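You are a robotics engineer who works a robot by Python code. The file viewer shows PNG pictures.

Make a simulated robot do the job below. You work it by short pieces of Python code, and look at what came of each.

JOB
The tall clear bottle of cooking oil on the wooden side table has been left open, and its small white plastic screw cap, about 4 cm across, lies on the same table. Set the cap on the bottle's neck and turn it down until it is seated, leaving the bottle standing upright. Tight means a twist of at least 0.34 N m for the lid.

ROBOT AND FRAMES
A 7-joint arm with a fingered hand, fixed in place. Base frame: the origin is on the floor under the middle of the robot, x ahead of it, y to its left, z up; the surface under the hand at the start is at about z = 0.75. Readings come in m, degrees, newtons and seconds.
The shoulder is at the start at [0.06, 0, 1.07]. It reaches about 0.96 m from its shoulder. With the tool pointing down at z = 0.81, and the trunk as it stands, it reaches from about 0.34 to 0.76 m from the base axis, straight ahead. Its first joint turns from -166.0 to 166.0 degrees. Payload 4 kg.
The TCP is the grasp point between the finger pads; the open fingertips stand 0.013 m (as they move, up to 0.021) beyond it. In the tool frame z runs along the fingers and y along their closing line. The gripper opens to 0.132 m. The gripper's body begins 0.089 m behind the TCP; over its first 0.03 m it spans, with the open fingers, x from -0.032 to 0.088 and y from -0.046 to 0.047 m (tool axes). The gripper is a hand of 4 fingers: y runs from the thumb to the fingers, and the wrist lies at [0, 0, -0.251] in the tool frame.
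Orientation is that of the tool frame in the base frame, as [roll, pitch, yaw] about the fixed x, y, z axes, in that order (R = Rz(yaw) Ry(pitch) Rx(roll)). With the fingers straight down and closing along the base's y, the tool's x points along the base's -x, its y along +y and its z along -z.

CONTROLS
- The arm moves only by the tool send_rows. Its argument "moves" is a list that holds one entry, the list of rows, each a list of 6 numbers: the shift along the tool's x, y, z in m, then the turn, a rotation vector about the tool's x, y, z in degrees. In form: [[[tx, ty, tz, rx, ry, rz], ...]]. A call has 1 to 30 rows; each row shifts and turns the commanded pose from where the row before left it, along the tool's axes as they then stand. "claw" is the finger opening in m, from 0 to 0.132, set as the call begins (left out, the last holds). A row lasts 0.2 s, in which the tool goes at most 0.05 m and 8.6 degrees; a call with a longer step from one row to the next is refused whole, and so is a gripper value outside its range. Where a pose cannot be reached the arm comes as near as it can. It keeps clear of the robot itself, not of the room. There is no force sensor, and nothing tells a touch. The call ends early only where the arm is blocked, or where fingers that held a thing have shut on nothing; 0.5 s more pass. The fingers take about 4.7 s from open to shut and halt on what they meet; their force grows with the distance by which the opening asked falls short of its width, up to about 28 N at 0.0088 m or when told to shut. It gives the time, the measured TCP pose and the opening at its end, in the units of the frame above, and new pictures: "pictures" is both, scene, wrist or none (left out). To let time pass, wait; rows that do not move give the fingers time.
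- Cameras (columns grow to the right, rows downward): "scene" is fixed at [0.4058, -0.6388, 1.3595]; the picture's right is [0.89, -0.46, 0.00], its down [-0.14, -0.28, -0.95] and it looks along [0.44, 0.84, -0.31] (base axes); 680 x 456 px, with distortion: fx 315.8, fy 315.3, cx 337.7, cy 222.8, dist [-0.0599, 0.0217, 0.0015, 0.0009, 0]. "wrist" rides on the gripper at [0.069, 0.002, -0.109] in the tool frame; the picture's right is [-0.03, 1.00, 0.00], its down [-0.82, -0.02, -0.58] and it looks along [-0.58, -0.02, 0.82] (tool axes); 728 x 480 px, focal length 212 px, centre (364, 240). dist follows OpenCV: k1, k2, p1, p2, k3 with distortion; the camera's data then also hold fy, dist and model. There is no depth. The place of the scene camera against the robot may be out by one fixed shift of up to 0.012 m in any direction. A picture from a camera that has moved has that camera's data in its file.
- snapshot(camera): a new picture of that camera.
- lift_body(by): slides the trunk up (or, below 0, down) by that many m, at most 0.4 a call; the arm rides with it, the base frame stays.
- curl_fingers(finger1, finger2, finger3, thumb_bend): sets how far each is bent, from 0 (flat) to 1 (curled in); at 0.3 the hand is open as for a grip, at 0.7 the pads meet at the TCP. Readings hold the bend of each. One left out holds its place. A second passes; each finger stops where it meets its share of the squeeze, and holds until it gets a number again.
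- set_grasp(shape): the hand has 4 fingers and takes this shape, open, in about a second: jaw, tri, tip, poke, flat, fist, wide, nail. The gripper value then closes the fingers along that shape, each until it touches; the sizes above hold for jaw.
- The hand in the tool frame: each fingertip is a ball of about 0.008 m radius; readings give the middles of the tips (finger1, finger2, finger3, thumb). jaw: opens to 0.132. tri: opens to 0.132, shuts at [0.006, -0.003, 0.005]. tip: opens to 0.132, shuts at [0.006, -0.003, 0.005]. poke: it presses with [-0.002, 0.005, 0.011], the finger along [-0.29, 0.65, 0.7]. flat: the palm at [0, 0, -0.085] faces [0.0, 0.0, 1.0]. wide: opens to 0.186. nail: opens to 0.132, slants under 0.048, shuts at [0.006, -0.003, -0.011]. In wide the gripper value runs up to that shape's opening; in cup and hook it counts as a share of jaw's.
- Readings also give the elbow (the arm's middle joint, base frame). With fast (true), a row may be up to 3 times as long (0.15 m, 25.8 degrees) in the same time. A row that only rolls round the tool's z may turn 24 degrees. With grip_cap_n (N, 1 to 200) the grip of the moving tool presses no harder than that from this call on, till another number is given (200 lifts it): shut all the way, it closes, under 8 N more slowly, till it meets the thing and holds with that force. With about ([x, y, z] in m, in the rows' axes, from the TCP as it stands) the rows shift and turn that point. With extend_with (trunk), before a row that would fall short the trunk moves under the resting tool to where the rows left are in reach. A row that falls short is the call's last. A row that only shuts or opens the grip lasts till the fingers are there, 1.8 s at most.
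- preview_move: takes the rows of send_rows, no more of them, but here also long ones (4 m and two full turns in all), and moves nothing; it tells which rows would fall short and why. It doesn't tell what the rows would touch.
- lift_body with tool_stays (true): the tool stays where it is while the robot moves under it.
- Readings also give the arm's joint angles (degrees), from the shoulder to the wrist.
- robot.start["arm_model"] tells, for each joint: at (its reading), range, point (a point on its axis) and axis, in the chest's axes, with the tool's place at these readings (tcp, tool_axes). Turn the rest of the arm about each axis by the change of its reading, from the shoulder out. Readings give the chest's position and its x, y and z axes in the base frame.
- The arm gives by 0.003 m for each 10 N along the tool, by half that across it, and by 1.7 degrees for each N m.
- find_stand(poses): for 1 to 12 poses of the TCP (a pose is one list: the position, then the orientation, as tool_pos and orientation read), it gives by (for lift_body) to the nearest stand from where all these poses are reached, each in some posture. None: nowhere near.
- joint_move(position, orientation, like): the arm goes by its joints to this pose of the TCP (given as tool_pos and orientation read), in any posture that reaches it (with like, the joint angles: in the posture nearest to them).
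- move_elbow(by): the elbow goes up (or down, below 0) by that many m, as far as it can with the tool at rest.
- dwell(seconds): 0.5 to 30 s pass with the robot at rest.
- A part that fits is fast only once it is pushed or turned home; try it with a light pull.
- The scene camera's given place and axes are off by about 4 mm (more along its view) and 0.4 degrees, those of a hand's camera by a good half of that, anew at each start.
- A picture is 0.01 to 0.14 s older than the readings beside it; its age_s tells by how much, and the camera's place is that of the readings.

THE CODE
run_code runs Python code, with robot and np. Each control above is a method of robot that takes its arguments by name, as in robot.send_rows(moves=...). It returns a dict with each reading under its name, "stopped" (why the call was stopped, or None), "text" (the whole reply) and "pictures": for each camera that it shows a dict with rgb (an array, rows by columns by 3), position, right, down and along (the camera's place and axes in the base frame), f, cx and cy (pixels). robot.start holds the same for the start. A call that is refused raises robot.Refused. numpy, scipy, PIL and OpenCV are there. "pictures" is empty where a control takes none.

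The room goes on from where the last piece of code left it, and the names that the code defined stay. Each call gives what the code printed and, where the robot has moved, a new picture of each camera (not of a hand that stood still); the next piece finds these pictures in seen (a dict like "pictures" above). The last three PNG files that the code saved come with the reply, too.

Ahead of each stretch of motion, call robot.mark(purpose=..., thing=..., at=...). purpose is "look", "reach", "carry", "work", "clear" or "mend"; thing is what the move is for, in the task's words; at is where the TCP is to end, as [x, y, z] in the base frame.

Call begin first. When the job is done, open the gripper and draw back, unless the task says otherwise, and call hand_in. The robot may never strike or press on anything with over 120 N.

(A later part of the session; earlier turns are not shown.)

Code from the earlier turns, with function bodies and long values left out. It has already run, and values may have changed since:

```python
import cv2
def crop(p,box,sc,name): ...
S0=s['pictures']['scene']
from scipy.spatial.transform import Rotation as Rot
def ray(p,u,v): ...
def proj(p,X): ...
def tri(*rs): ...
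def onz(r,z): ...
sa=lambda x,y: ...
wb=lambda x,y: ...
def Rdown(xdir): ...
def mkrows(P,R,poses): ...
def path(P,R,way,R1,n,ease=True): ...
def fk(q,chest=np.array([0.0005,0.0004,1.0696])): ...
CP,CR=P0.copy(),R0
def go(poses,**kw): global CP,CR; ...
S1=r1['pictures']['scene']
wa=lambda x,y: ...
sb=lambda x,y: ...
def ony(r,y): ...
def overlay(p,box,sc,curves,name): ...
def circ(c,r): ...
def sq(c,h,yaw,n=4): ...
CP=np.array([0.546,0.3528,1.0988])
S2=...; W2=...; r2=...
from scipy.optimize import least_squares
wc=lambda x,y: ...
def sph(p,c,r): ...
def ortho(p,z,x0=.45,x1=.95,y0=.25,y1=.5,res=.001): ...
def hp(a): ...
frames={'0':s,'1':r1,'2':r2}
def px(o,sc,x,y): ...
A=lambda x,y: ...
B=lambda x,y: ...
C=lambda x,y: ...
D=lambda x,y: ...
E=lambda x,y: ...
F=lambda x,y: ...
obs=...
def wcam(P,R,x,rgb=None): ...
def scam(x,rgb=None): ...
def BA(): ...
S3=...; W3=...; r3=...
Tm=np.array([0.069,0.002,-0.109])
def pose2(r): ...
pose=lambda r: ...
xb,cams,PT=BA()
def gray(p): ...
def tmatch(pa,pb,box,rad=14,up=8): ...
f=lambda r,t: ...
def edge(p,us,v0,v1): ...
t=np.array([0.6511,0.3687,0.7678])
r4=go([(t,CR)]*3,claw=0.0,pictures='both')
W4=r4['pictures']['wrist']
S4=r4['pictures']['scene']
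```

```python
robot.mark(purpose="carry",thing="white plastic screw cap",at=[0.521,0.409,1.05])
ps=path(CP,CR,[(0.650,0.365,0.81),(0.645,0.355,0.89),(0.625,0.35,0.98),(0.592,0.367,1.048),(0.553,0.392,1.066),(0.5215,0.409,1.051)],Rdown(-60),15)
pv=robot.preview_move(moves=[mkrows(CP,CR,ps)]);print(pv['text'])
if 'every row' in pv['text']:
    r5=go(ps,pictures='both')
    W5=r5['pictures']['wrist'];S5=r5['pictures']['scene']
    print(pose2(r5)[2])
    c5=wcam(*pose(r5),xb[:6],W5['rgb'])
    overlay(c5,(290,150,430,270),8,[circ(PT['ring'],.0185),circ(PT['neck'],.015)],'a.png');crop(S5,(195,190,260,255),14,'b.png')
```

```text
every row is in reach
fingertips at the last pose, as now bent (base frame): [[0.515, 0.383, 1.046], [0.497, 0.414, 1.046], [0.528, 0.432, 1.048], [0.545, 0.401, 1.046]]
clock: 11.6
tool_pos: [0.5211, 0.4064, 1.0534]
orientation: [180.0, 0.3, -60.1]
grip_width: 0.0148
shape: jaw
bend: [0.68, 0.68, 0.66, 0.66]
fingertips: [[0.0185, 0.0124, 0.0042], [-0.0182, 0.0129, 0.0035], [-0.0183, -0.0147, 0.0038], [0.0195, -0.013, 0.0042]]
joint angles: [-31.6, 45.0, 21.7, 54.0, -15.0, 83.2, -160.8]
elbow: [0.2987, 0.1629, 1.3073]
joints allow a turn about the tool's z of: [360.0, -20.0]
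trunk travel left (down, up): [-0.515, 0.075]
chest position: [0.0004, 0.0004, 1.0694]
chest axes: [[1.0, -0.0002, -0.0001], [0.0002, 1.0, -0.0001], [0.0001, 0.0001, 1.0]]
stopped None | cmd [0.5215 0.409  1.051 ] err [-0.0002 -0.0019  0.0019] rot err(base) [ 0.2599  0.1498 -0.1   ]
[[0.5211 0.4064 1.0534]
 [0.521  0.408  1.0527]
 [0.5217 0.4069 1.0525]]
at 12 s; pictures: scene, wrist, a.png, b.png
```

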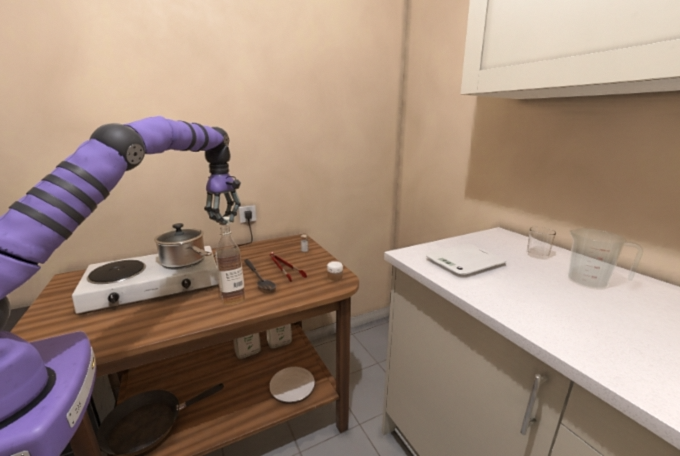

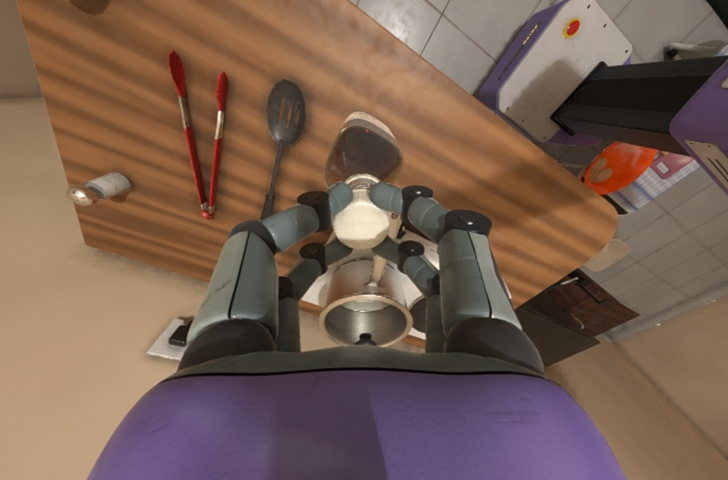

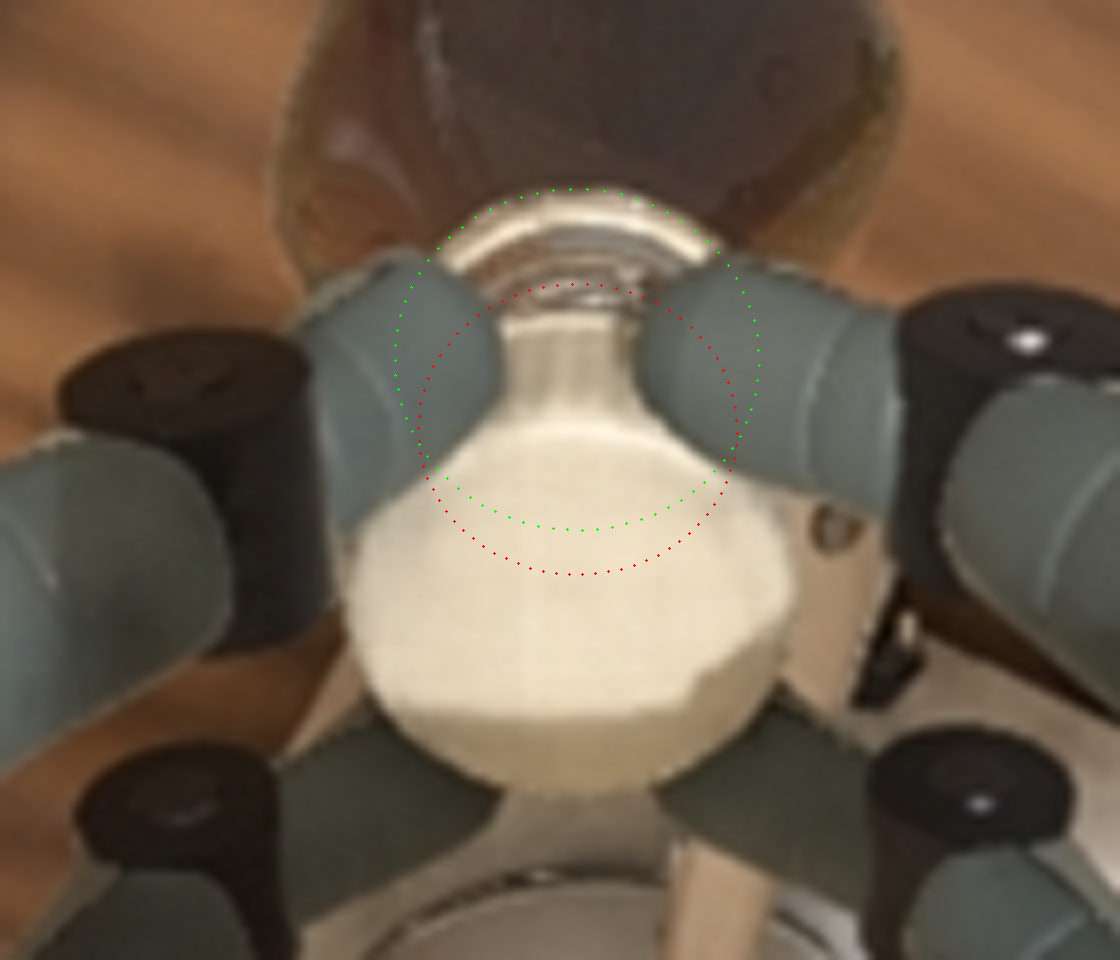

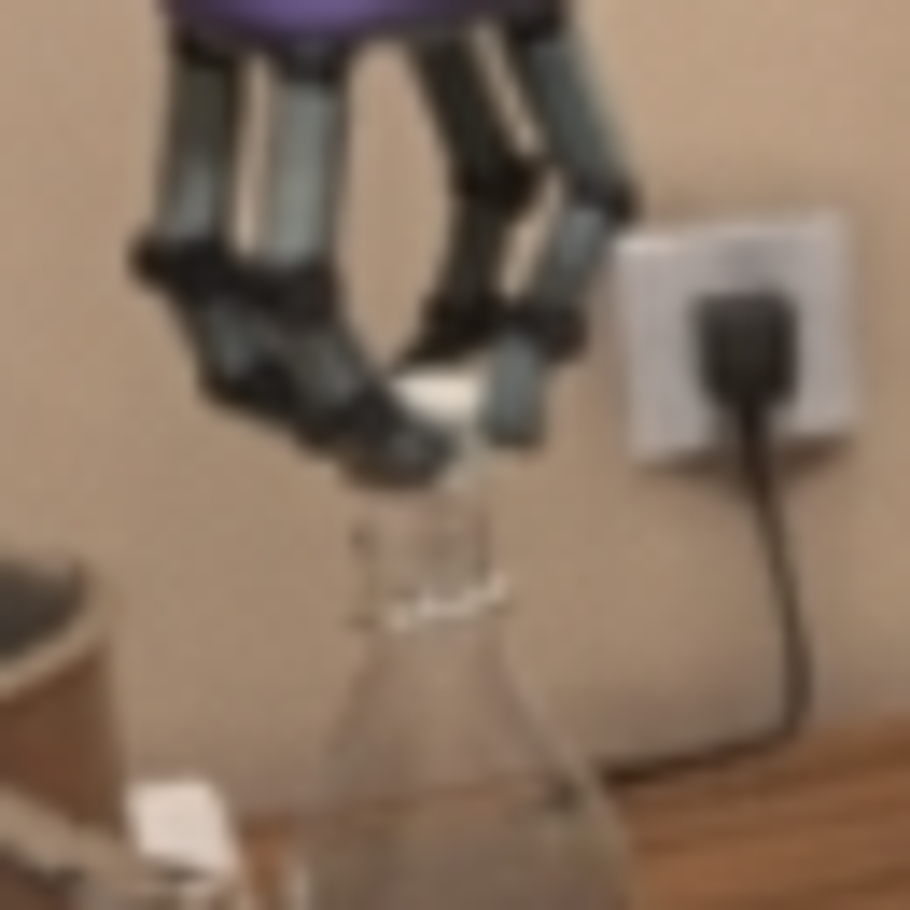

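```python
from scipy.ndimage import map_coordinates
def edgepts(cam,c,r,angs,w=2.5):
    g=gray(cam);o=[];c=np.array(c)
    for a in np.radians(angs):
        e=np.array([np.cos(a),np.sin(a),0]);p0,p1=proj(cam,[c+r*e,c+r*1.05*e]);n=(p1-p0)/np.linalg.norm(p1-p0)
        t=np.arange(-w,w,.1);v=map_coordinates(g,[p0[1]+t*n[1],p0[0]+t*n[0]],order=3);d=-np.gradient(v);o.append(p0+t[np.argmax(d)]*n)
    return np.array(o)
cams['5']=c5
ring=PT['ring']
EP={'0':edgepts(cams['0'],ring,.0185,range(90,270,8)),'1':edgepts(cams['1'],ring,.0185,range(-160,10,8)),'5':edgepts(c5,ring,.0185,range(-100,-18,5))}
def rr(x): return np.concatenate([[np.linalg.norm(onz(ray(cams[k],*q),x[2])[:2]-x[:2])-x[3] for q in e] for k,e in EP.items()])*1e3
so=least_squares(rr,np.r_[ring,.0185],loss='soft_l1',f_scale=.3,x_scale=.001);print('ring',so.x,np.std(so.fun));RG=so.x
ct=wcam(np.zeros(3),Rot.identity(),xb[:6],W5['rgb'])
e=edgepts(ct,[0,-.0007,-.001],.0172,list(range(65,85,5))+list(range(125,155,5))+list(range(210,240,5))+list(range(275,295,5)))
def rc(x): return np.array([np.linalg.norm(onz(ray(ct,*q),x[2])[:2]-x[:2])-x[3] for q in e])*1e3
for z in(-.003,-.001,.001):
    so=least_squares(lambda x:rc([x[0],x[1],z,x[2]]),[0,0,.017],x_scale=.001);print('cap',z,so.x,np.std(so.fun))
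P,R=pose(r5);print('ring in tool',R.inv().apply(RG[:3]-P),'tips mean',np.mean(r5['fingertips'],0))
print('fk ori',fk(r5['joint angles'])[1].as_euler('xyz',degrees=True))
overlay(ct,(290,150,430,270),8,[circ([0,-.0007,0],.0173),circ([0,-.0007,.0155],.0173)],'a.png')
c=P+R.apply([0,-.0007,0])
overlay(scam(xb[6:12],S5['rgb']),(205,205,250,250),20,[circ(RG[:3],RG[3]),circ([*RG[:2],1.0185],.015),circ(c,.0173),circ(c-[0,0,.0155],.0173)],'b.png')
```

```text
ring [0.521  0.4091 1.0028 0.0187] 0.5022965164403994
cap -0.003 [ 0.0018 -0.001   0.0169] 0.2847277611645176
cap -0.001 [ 0.0005 -0.0011  0.0172] 0.2899862238252941
cap 0.001 [-0.0007 -0.0012  0.0175] 0.2952446864860788
ring in tool [-0.0016 -0.0008  0.05  ] tips mean [ 0.0004 -0.0006  0.0039]
fk ori [-179.9457    0.299   -60.1041]
at 12 s; pictures: a.png, b.png
```

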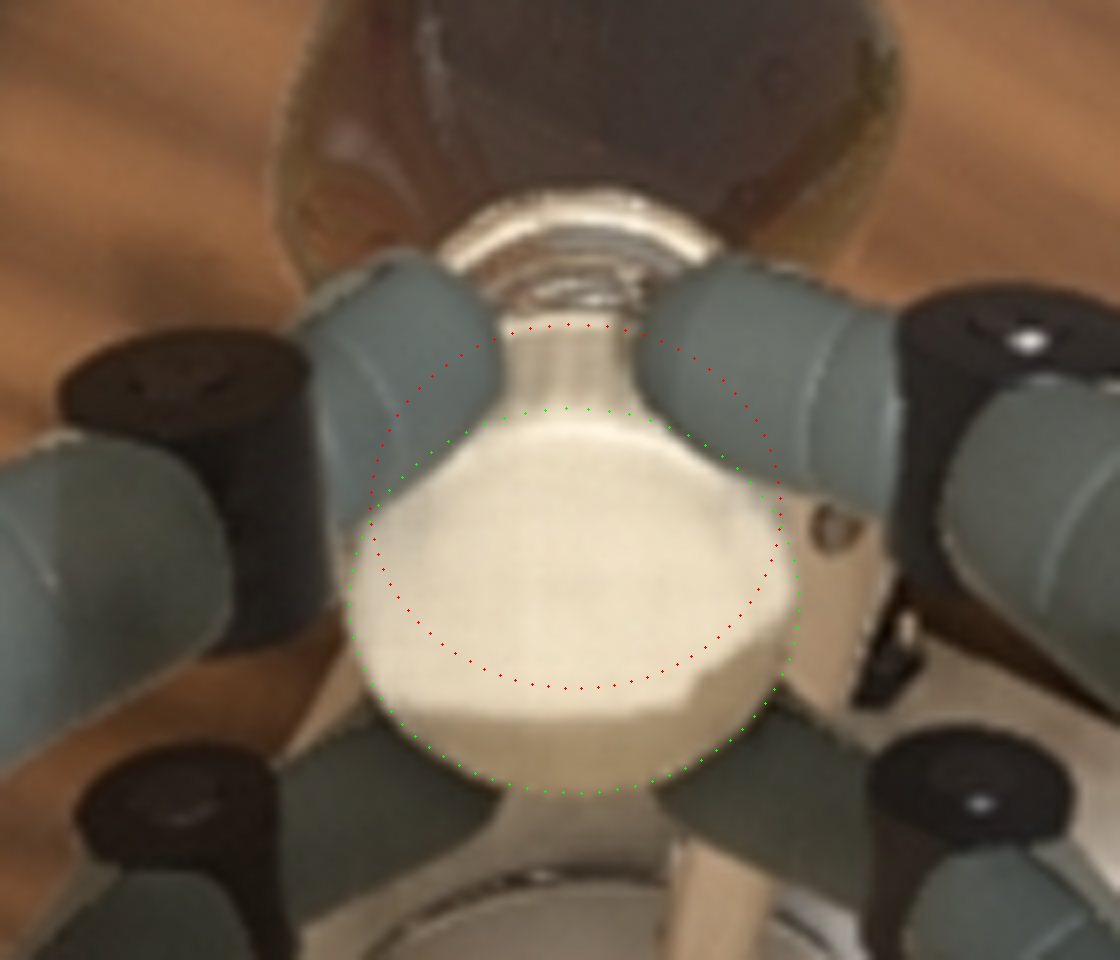

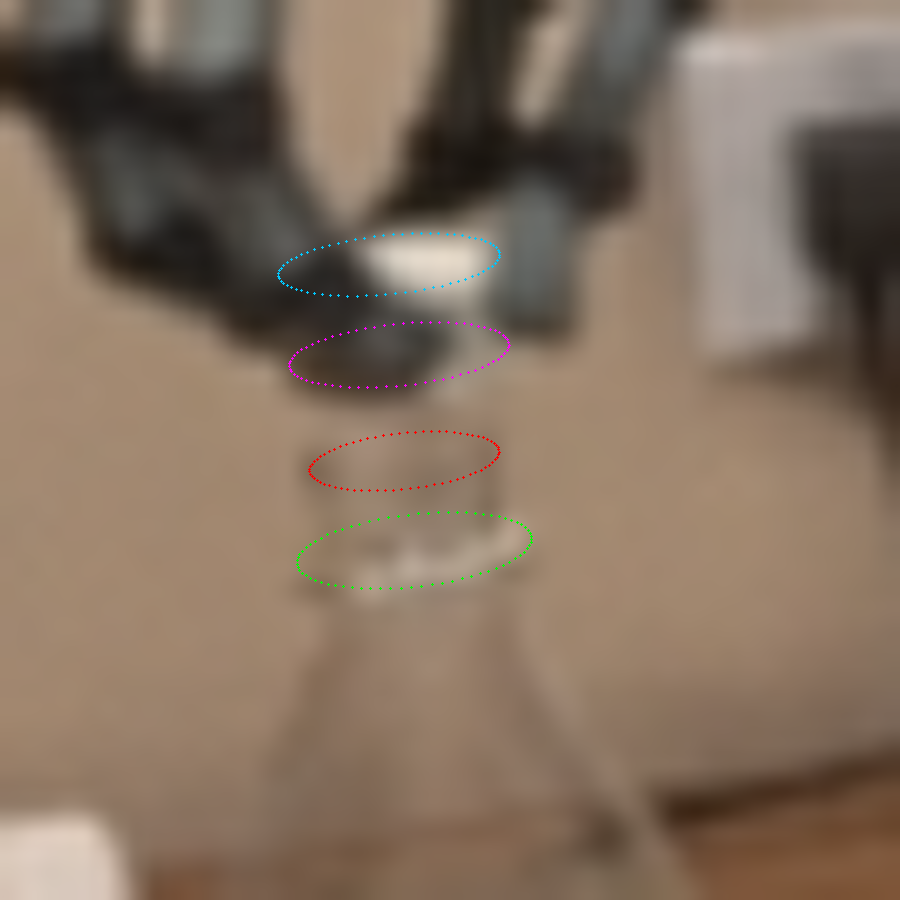

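```python
robot.mark(purpose="carry",thing="white plastic screw cap",at=[0.5201,0.4088,1.026])
# re-base the commanded pose on the measured one
CP=pose(r5)[0].copy();CR=Rot.from_euler('xyz',[180,0.22,-60.1],degrees=True)
def show(r,tag=''):
    W=r['pictures']['wrist'];S=r['pictures']['scene'];P,R=pose(r)
    print('P',P,'tips mean',np.mean(r['fingertips'],0),'fk ori',fk(r['joint angles'])[1].as_euler('xyz',degrees=True))
    overlay(wcam(P,R,xb[:6],W['rgb']),(280,110,440,270),6,[circ(RG[:3],RG[3])],'a.png')
    overlay(scam(xb[6:12],S['rgb']),(190,195,275,315),8,[circ(RG[:3],RG[3])[::3]],'b.png')
r6=go(path(CP,CR,[(0.5202,0.4087,1.042),(0.5201,0.4088,1.030)],Rdown(-60),5),pictures='both');show(r6)
```

```text
clock: 13.1
tool_pos: [0.5206, 0.4097, 1.0385]
orientation: [-179.6, 0.2, -60.2]
grip_width: 0.015
shape: jaw
bend: [0.69, 0.68, 0.66, 0.66]
fingertips: [[0.018, 0.0111, 0.004], [-0.0174, 0.012, 0.0032], [-0.0183, -0.0147, 0.0038], [0.0202, -0.0123, 0.0039]]
joint angles: [-31.6, 45.3, 21.6, 56.2, -15.4, 80.6, -160.1]
elbow: [0.2947, 0.1615, 1.3048]
joints allow a turn about the tool's z of: [360.0, -20.0]
trunk travel left (down, up): [-0.515, 0.075]
chest position: [-0.0006, -0.0004, 1.0704]
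chest axes: [[1.0, -0.0002, 0.0008], [0.0002, 1.0, 0.0005], [-0.0008, -0.0005, 1.0]]
stopped None | cmd [0.5201 0.4088 1.03  ] err [0.0003 0.0008 0.0085] rot err(base) [ 0.3728 -0.2471 -0.2007]
P [0.5204 0.4096 1.0385] tips mean [ 0.0006 -0.001   0.0037] fk ori [-179.6889    0.0821  -60.2487]
at 13 s; pictures: scene, wrist, a.png, b.png
```

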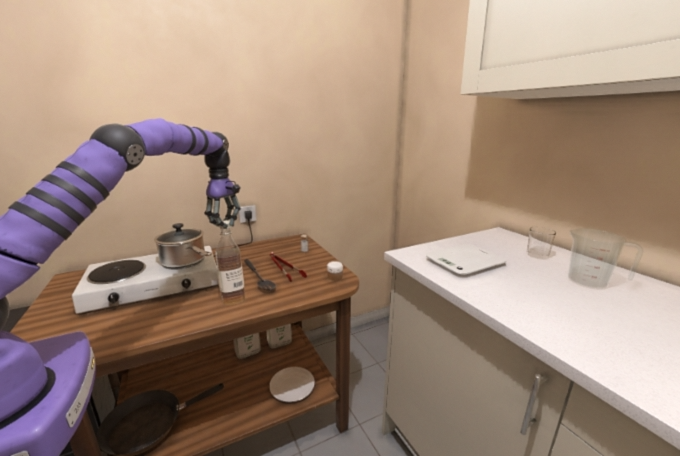

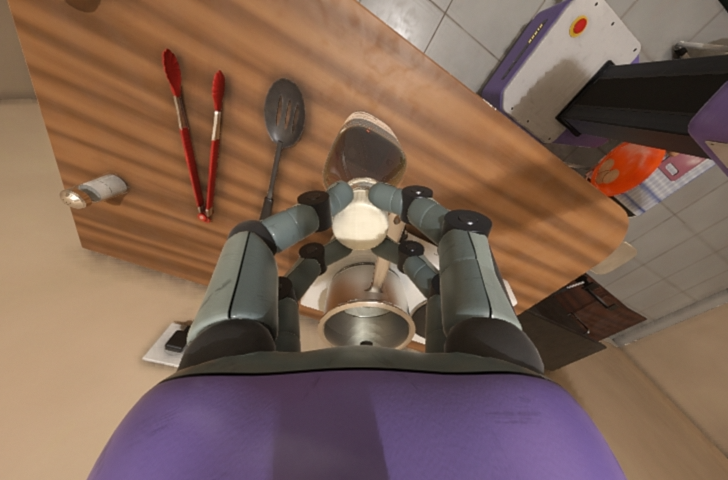

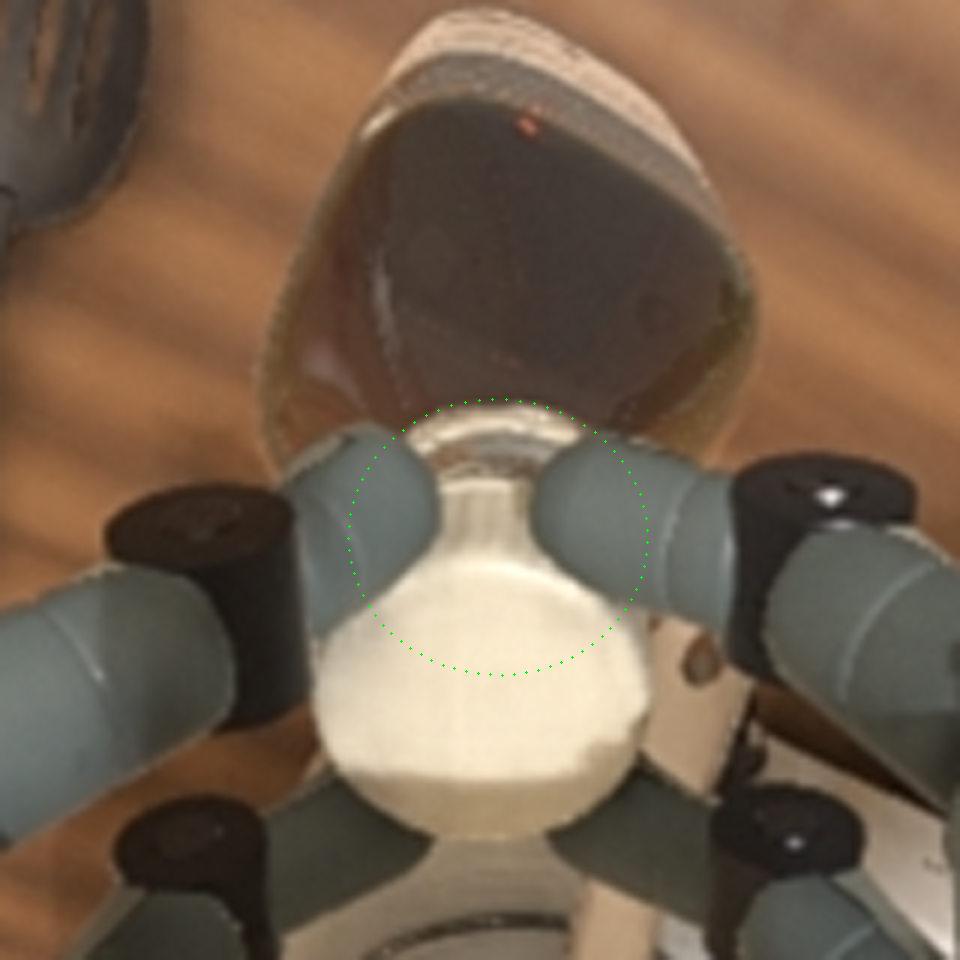

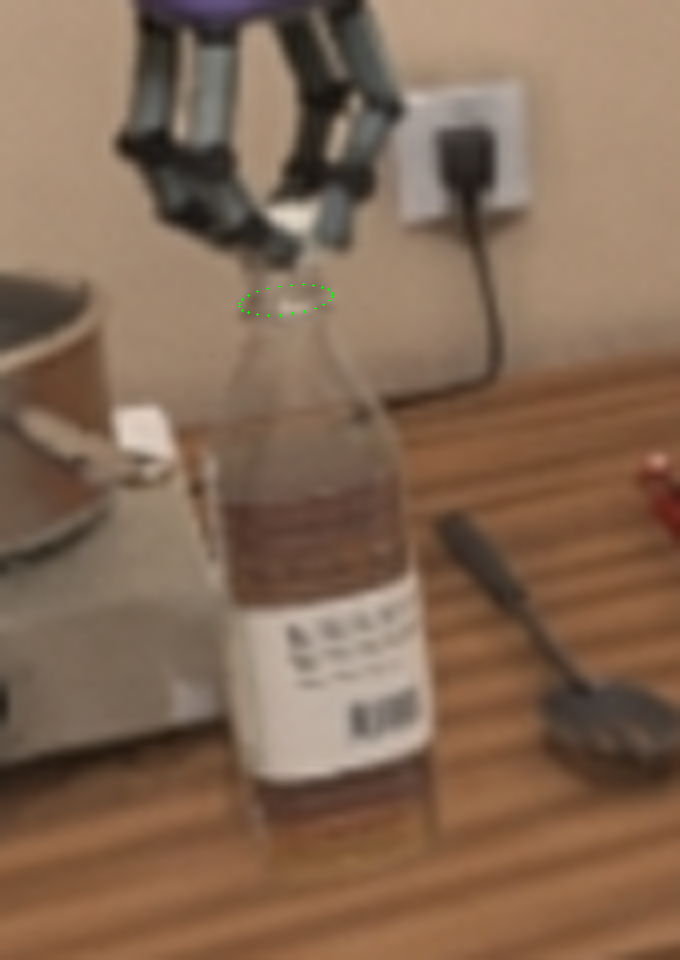

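```python
W6=r6['pictures']['wrist'];S6=r6['pictures']['scene']
def fit_tool(r,rad=RG[3]):
    W=r['pictures']['wrist'];P,R=pose(r)
    ct=wcam(np.zeros(3),Rot.identity(),xb[:6],W['rgb'])
    rt=R.inv().apply(RG[:3]-P)
    e=edgepts(ct,rt,rad,range(-33,34,3),w=2)
    so=least_squares(lambda x:np.array([np.linalg.norm(onz(ray(ct,*q),rt[2])[:2]-x)-rad for q in e])*1e3,rt[:2],x_scale=.001,loss='soft_l1',f_scale=.2)
    print('ring pred',rt,'fit',so.x,np.std(so.fun).round(2))
    e=edgepts(ct,[0,-.001,-.001],.0172,list(range(70,85,5))+list(range(100,150,5))+list(range(212,240,5))+list(range(270,295,5)))
    so=least_squares(lambda x:np.array([np.linalg.norm(onz(ray(ct,*q),-.001)[:2]-x[:2])-x[2] for q in e])*1e3,[0,0,.017],x_scale=.001,loss='soft_l1',f_scale=.2)
    print('cap',so.x,np.std(so.fun).round(2))
fit_tool(r5);fit_tool(r6)
crop(W6,(335,165,390,215),18,'a.png')
overlay(cams['1'],(360,195,420,255),16,[circ(RG[:3],RG[3]),circ([*RG[:2],1.022],.0145)],'b.png')
Sm=dict(cams['S']);Sm['rgb']=np.mean([S0['rgb'],S1['rgb']],0)
overlay(Sm,(210,215,245,250),26,[circ(RG[:3],RG[3]),circ([*RG[:2],1.022],.0145)],'c.png')
```

```text
ring pred [-0.0016 -0.0008  0.05  ] fit [-0.0019 -0.0004] 0.47
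cap [ 0.0004 -0.0011  0.0171] 0.38
ring pred [ 0.0008 -0.      0.0357] fit [ 0.0001 -0.    ] 0.28
cap [-0.0003 -0.0017  0.0171] 0.36
at 13 s; pictures: a.png, b.png, c.png
```

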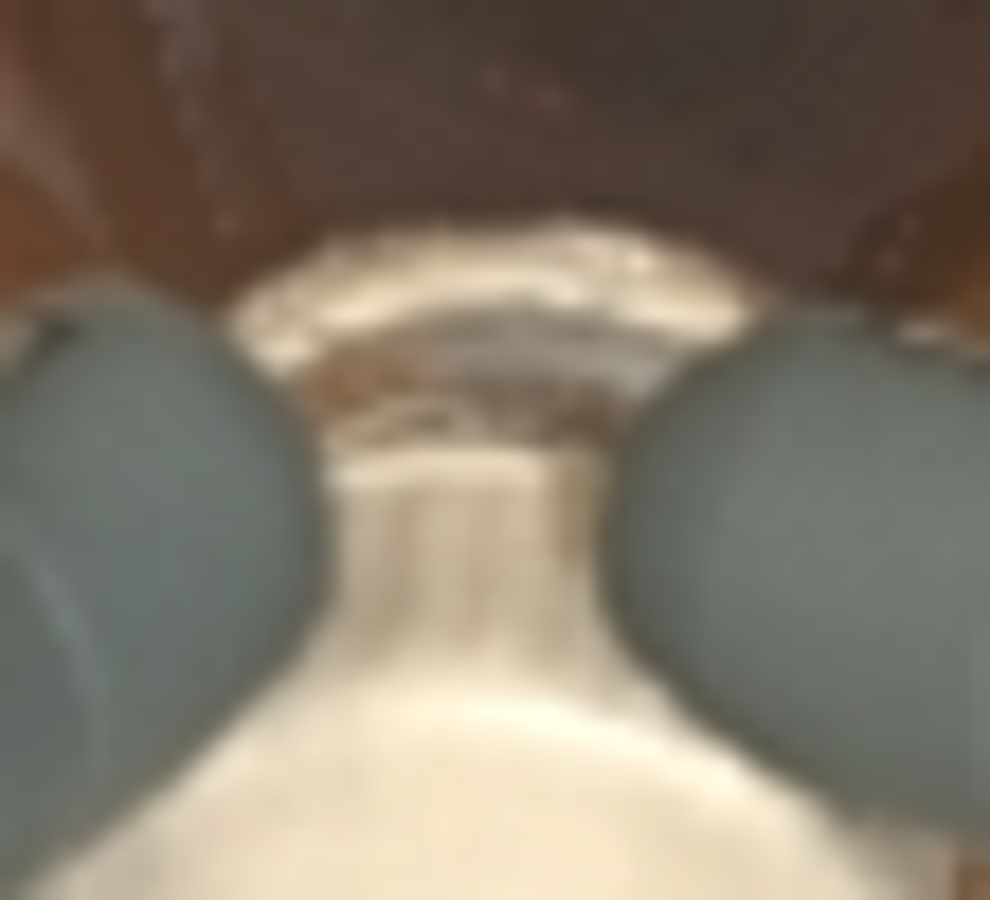

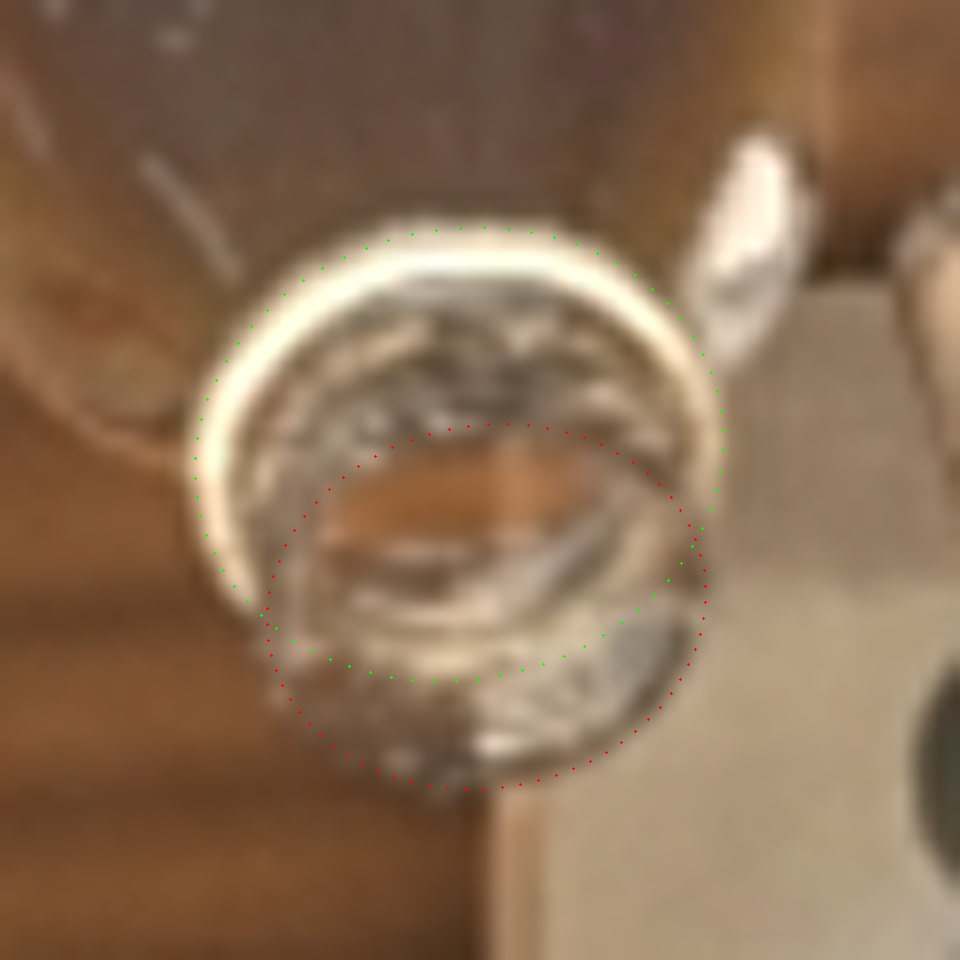

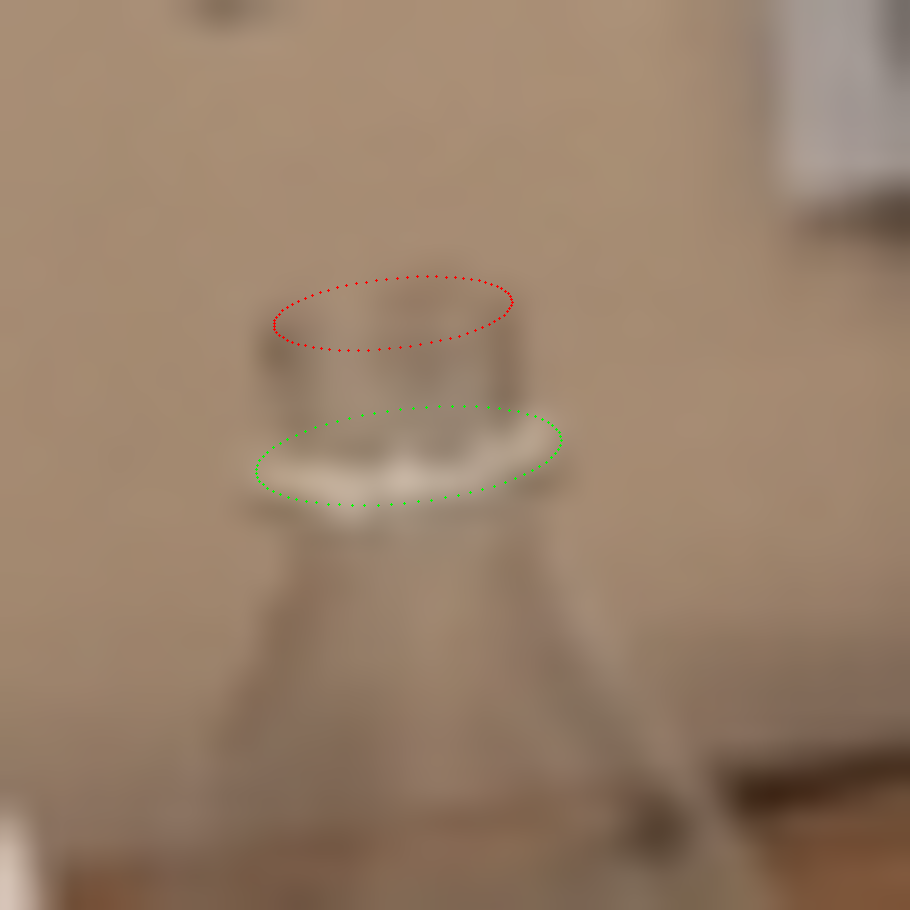

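```python
robot.mark(purpose="mend",thing="white plastic screw cap",at=[0.5191,0.4086,1.04])
r7=go([(np.array([0.5201,0.4088,1.0395]),CR),(np.array([0.5191,0.4086,1.040]),CR)],pictures='both');show(r7);fit_tool(r7)
crop(r7['pictures']['wrist'],(325,165,400,255),12,'a.png')
```

```text
clock: 13.8
tool_pos: [0.5206, 0.4085, 1.0404]
orientation: [-179.8, -0.2, -60.2]
grip_width: 0.015
shape: jaw
bend: [0.69, 0.68, 0.67, 0.66]
fingertips: [[0.018, 0.0111, 0.004], [-0.0174, 0.012, 0.0032], [-0.0183, -0.0147, 0.0038], [0.0201, -0.0109, 0.0032]]
joint angles: [-31.6, 45.0, 21.7, 56.1, -15.5, 81.1, -160.1]
elbow: [0.2964, 0.1635, 1.3072]
joints allow a turn about the tool's z of: [360.0, -20.0]
trunk travel left (down, up): [-0.515, 0.075]
chest position: [-0.0005, 0.0009, 1.0687]
chest axes: [[1.0, -0.0002, -0.0002], [0.0002, 1.0, -0.0001], [0.0002, 0.0001, 1.0]]
stopped None | cmd [0.5191 0.4086 1.04  ] err [ 0.0015 -0.      0.0001] rot err(base) [-0.0737 -0.2731 -0.1997]
P [0.5206 0.4086 1.0401] tips mean [ 0.0006 -0.0006  0.0035] fk ori [-179.7358   -0.0716  -60.1897]
ring pred [-0.0004 -0.0005  0.0372] fit [-0.0006 -0.0009] 0.34
cap [-0.0008 -0.0014  0.0168] 0.37
at 14 s; pictures: scene, wrist, b.png, a.png
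```

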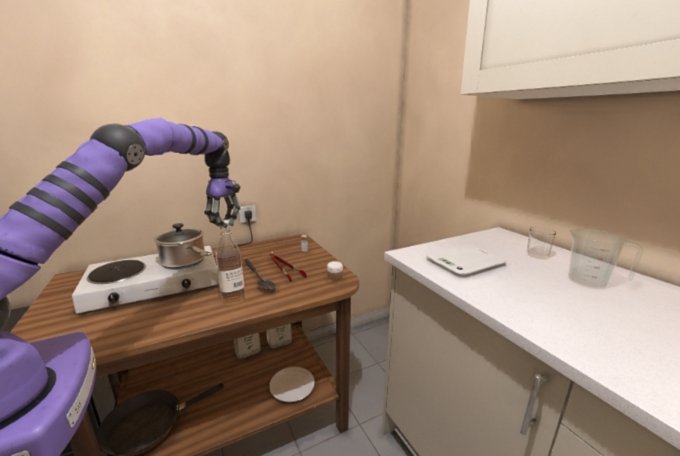

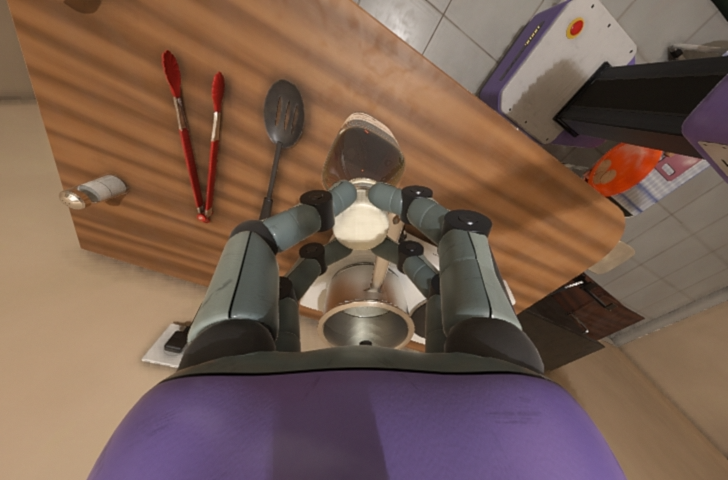

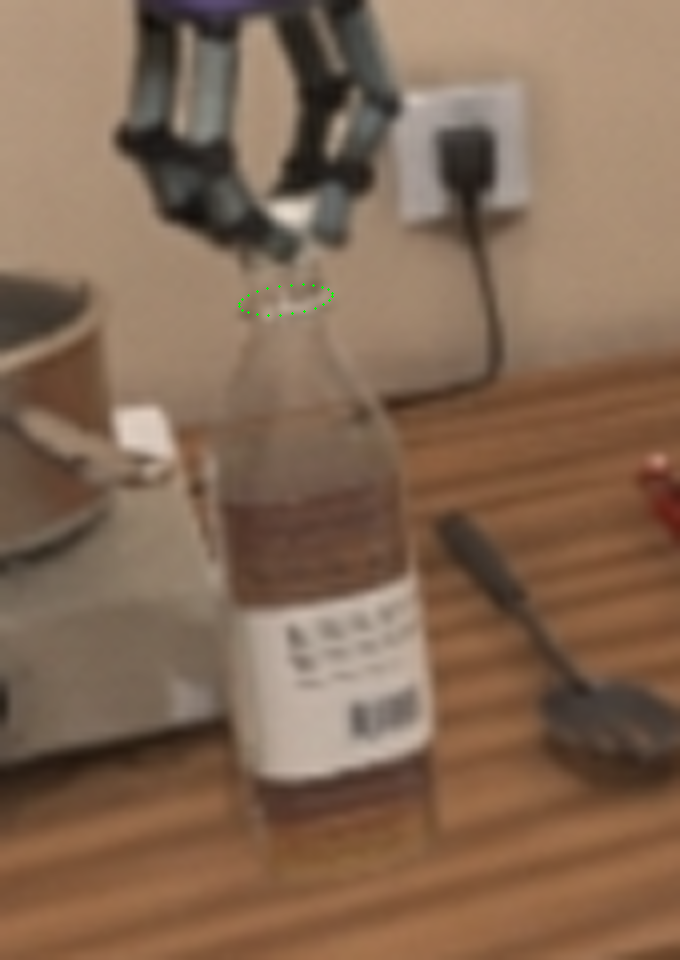

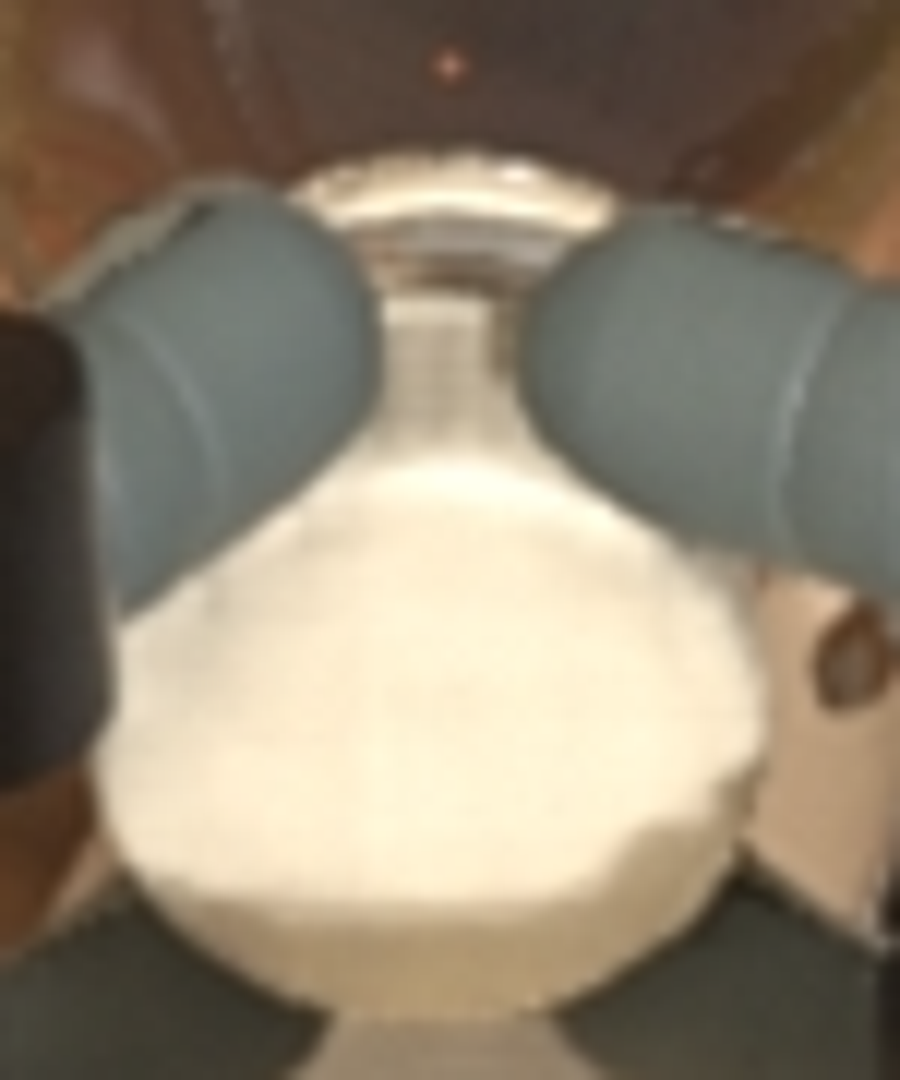

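```python
robot.mark(purpose="carry",thing="white plastic screw cap",at=[0.52,0.4083,1.028])
r8=go([(np.array([0.5186,0.4083,z]),CR) for z in (1.0392,1.0365,1.0335)],pictures='both');show(r8);fit_tool(r8)
crop(r8['pictures']['wrist'],(325,165,400,255),12,'a.png')
```

```text
clock: 14.7
tool_pos: [0.5189, 0.4088, 1.0346]
orientation: [-179.8, -0.1, -60.1]
grip_width: 0.015
shape: jaw
bend: [0.69, 0.68, 0.67, 0.66]
fingertips: [[0.018, 0.0111, 0.004], [-0.0174, 0.012, 0.0032], [-0.0183, -0.0147, 0.0038], [0.0199, -0.0104, 0.0027]]
joint angles: [-31.5, 45.1, 21.7, 57.3, -15.6, 80.0, -160.0]
elbow: [0.2961, 0.1614, 1.3069]
joints allow a turn about the tool's z of: [360.0, -20.0]
trunk travel left (down, up): [-0.515, 0.075]
chest position: [-0.0006, 0.001, 1.0689]
chest axes: [[1.0, -0.0002, -0.0001], [0.0002, 1.0, -0.0001], [0.0001, 0.0001, 1.0]]
stopped None | cmd [0.5186 0.4083 1.0335] err [ 0.0009  0.0005 -0.0003] rot err(base) [ 0.0132 -0.2232 -0.0998]
P [0.5195 0.4088 1.0332] tips mean [ 0.0006 -0.0005  0.0034] fk ori [-179.8732   -0.1376  -60.056 ]
ring pred [ 0.0004 -0.0013  0.0303] fit [-0.0006 -0.0012] 0.66
cap [-0.0008 -0.0013  0.0168] 0.45
at 15 s; pictures: scene, wrist, b.png, a.png
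```

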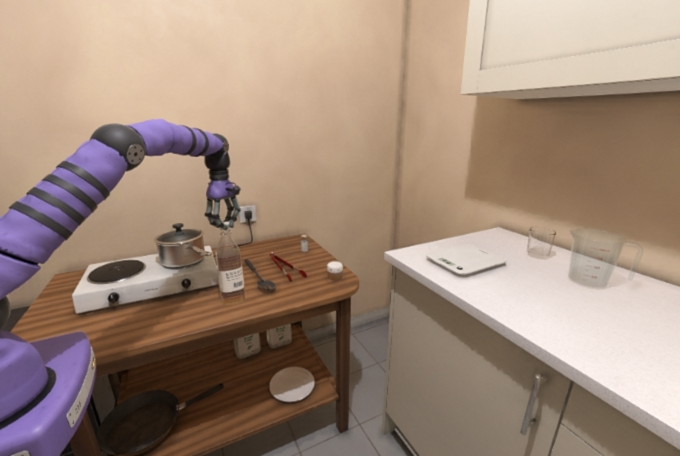

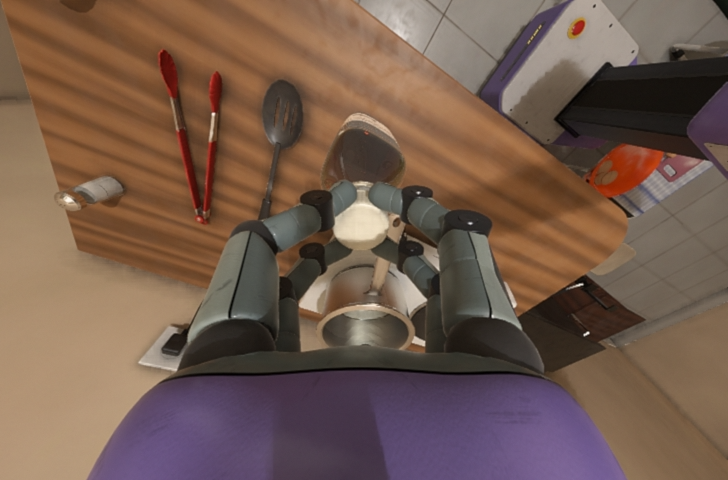

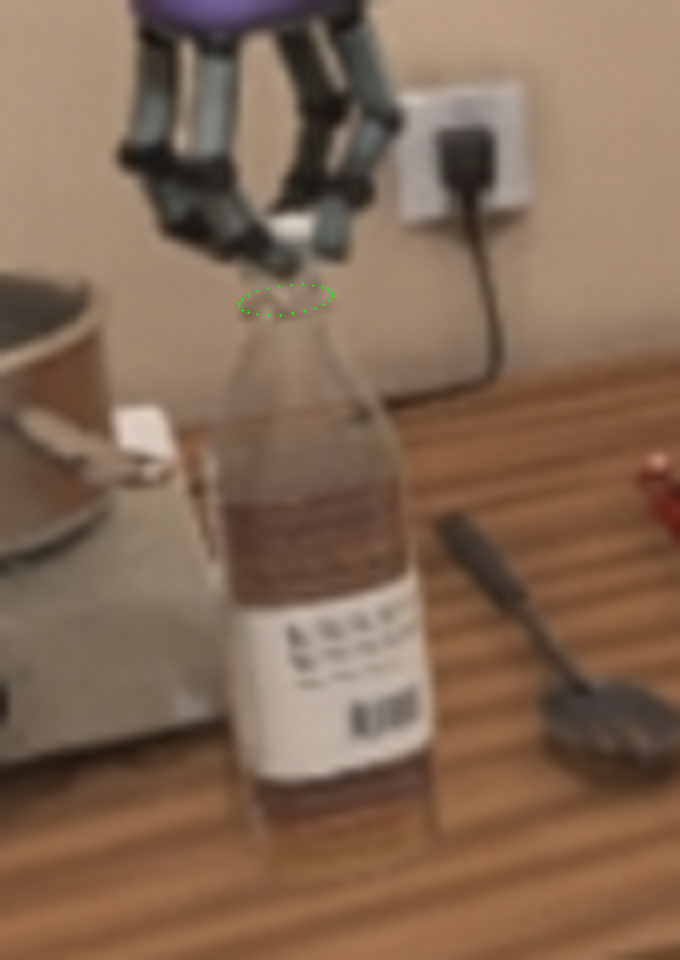

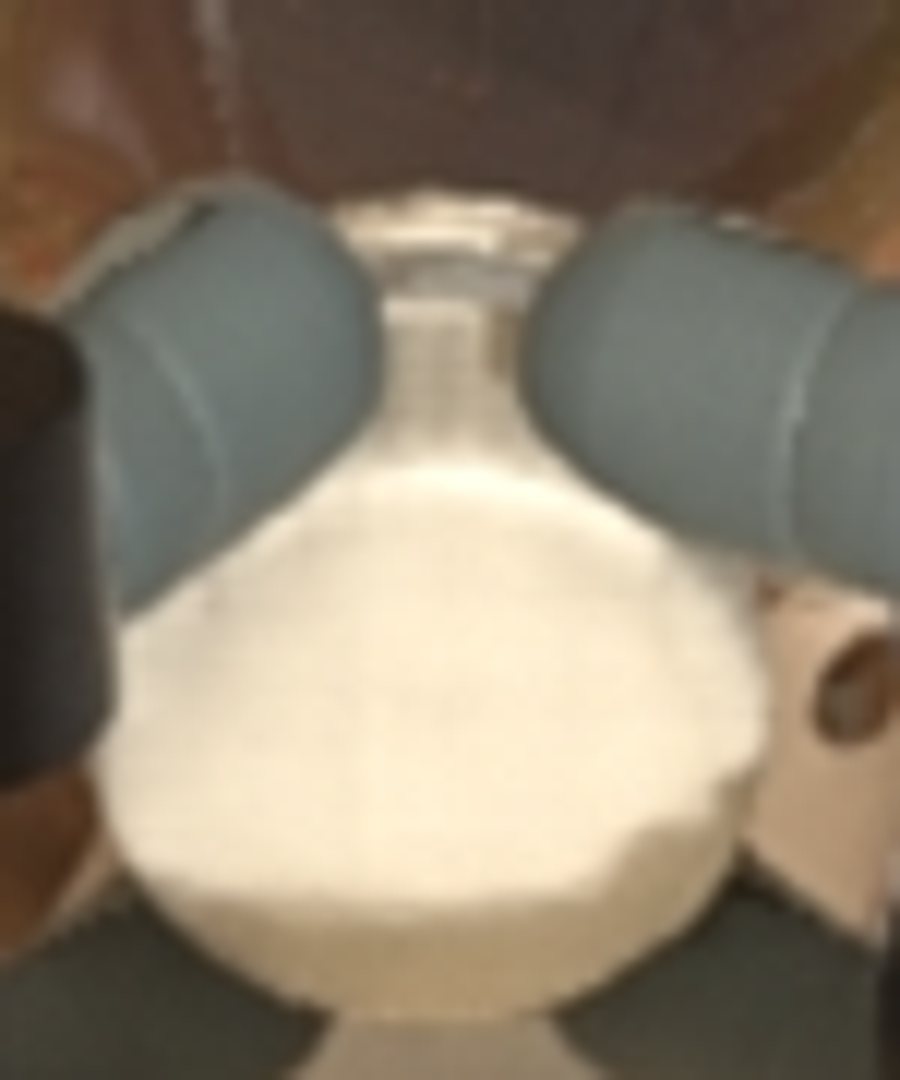

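```python
robot.mark(purpose="carry",thing="white plastic screw cap",at=[0.5195,0.4088,1.025])
r9=go([(np.array([0.5186,0.4083,z]),CR) for z in (1.0298,1.0265,1.024)],pictures='both');show(r9);fit_tool(r9)
crop(r9['pictures']['wrist'],(325,165,400,255),12,'a.png')
```

```text
clock: 15.7
tool_pos: [0.5186, 0.4077, 1.0274]
orientation: [-179.6, 0.2, -60.2]
grip_width: 0.0151
shape: jaw
bend: [0.69, 0.68, 0.66, 0.66]
fingertips: [[0.018, 0.0111, 0.004], [-0.0174, 0.012, 0.0032], [-0.0183, -0.0147, 0.0038], [0.0212, -0.0096, 0.0023]]
joint angles: [-31.2, 45.1, 21.8, 58.5, -15.5, 78.7, -159.8]
elbow: [0.2969, 0.1606, 1.3069]
joints allow a turn about the tool's z of: [360.0, -20.0]
trunk travel left (down, up): [-0.515, 0.075]
chest position: [-0.0008, 0.0006, 1.0691]
chest axes: [[1.0, -0.0002, 0.0002], [0.0002, 1.0, 0.0002], [-0.0002, -0.0002, 1.0]]
stopped None | cmd [0.5186 0.4083 1.024 ] err [0.0004 0.0002 0.0027] rot err(base) [ 0.3728 -0.2471 -0.2007]
P [0.519  0.4085 1.0267] tips mean [ 0.0009 -0.0003  0.0033] fk ori [-179.7941    0.1305  -60.1872]
ring pred [ 0.0005 -0.0019  0.0239] fit [ 0.0008 -0.003 ] 0.51
cap [-0.0009 -0.0015  0.0167] 0.35
at 16 s; pictures: scene, wrist, b.png, a.png
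```

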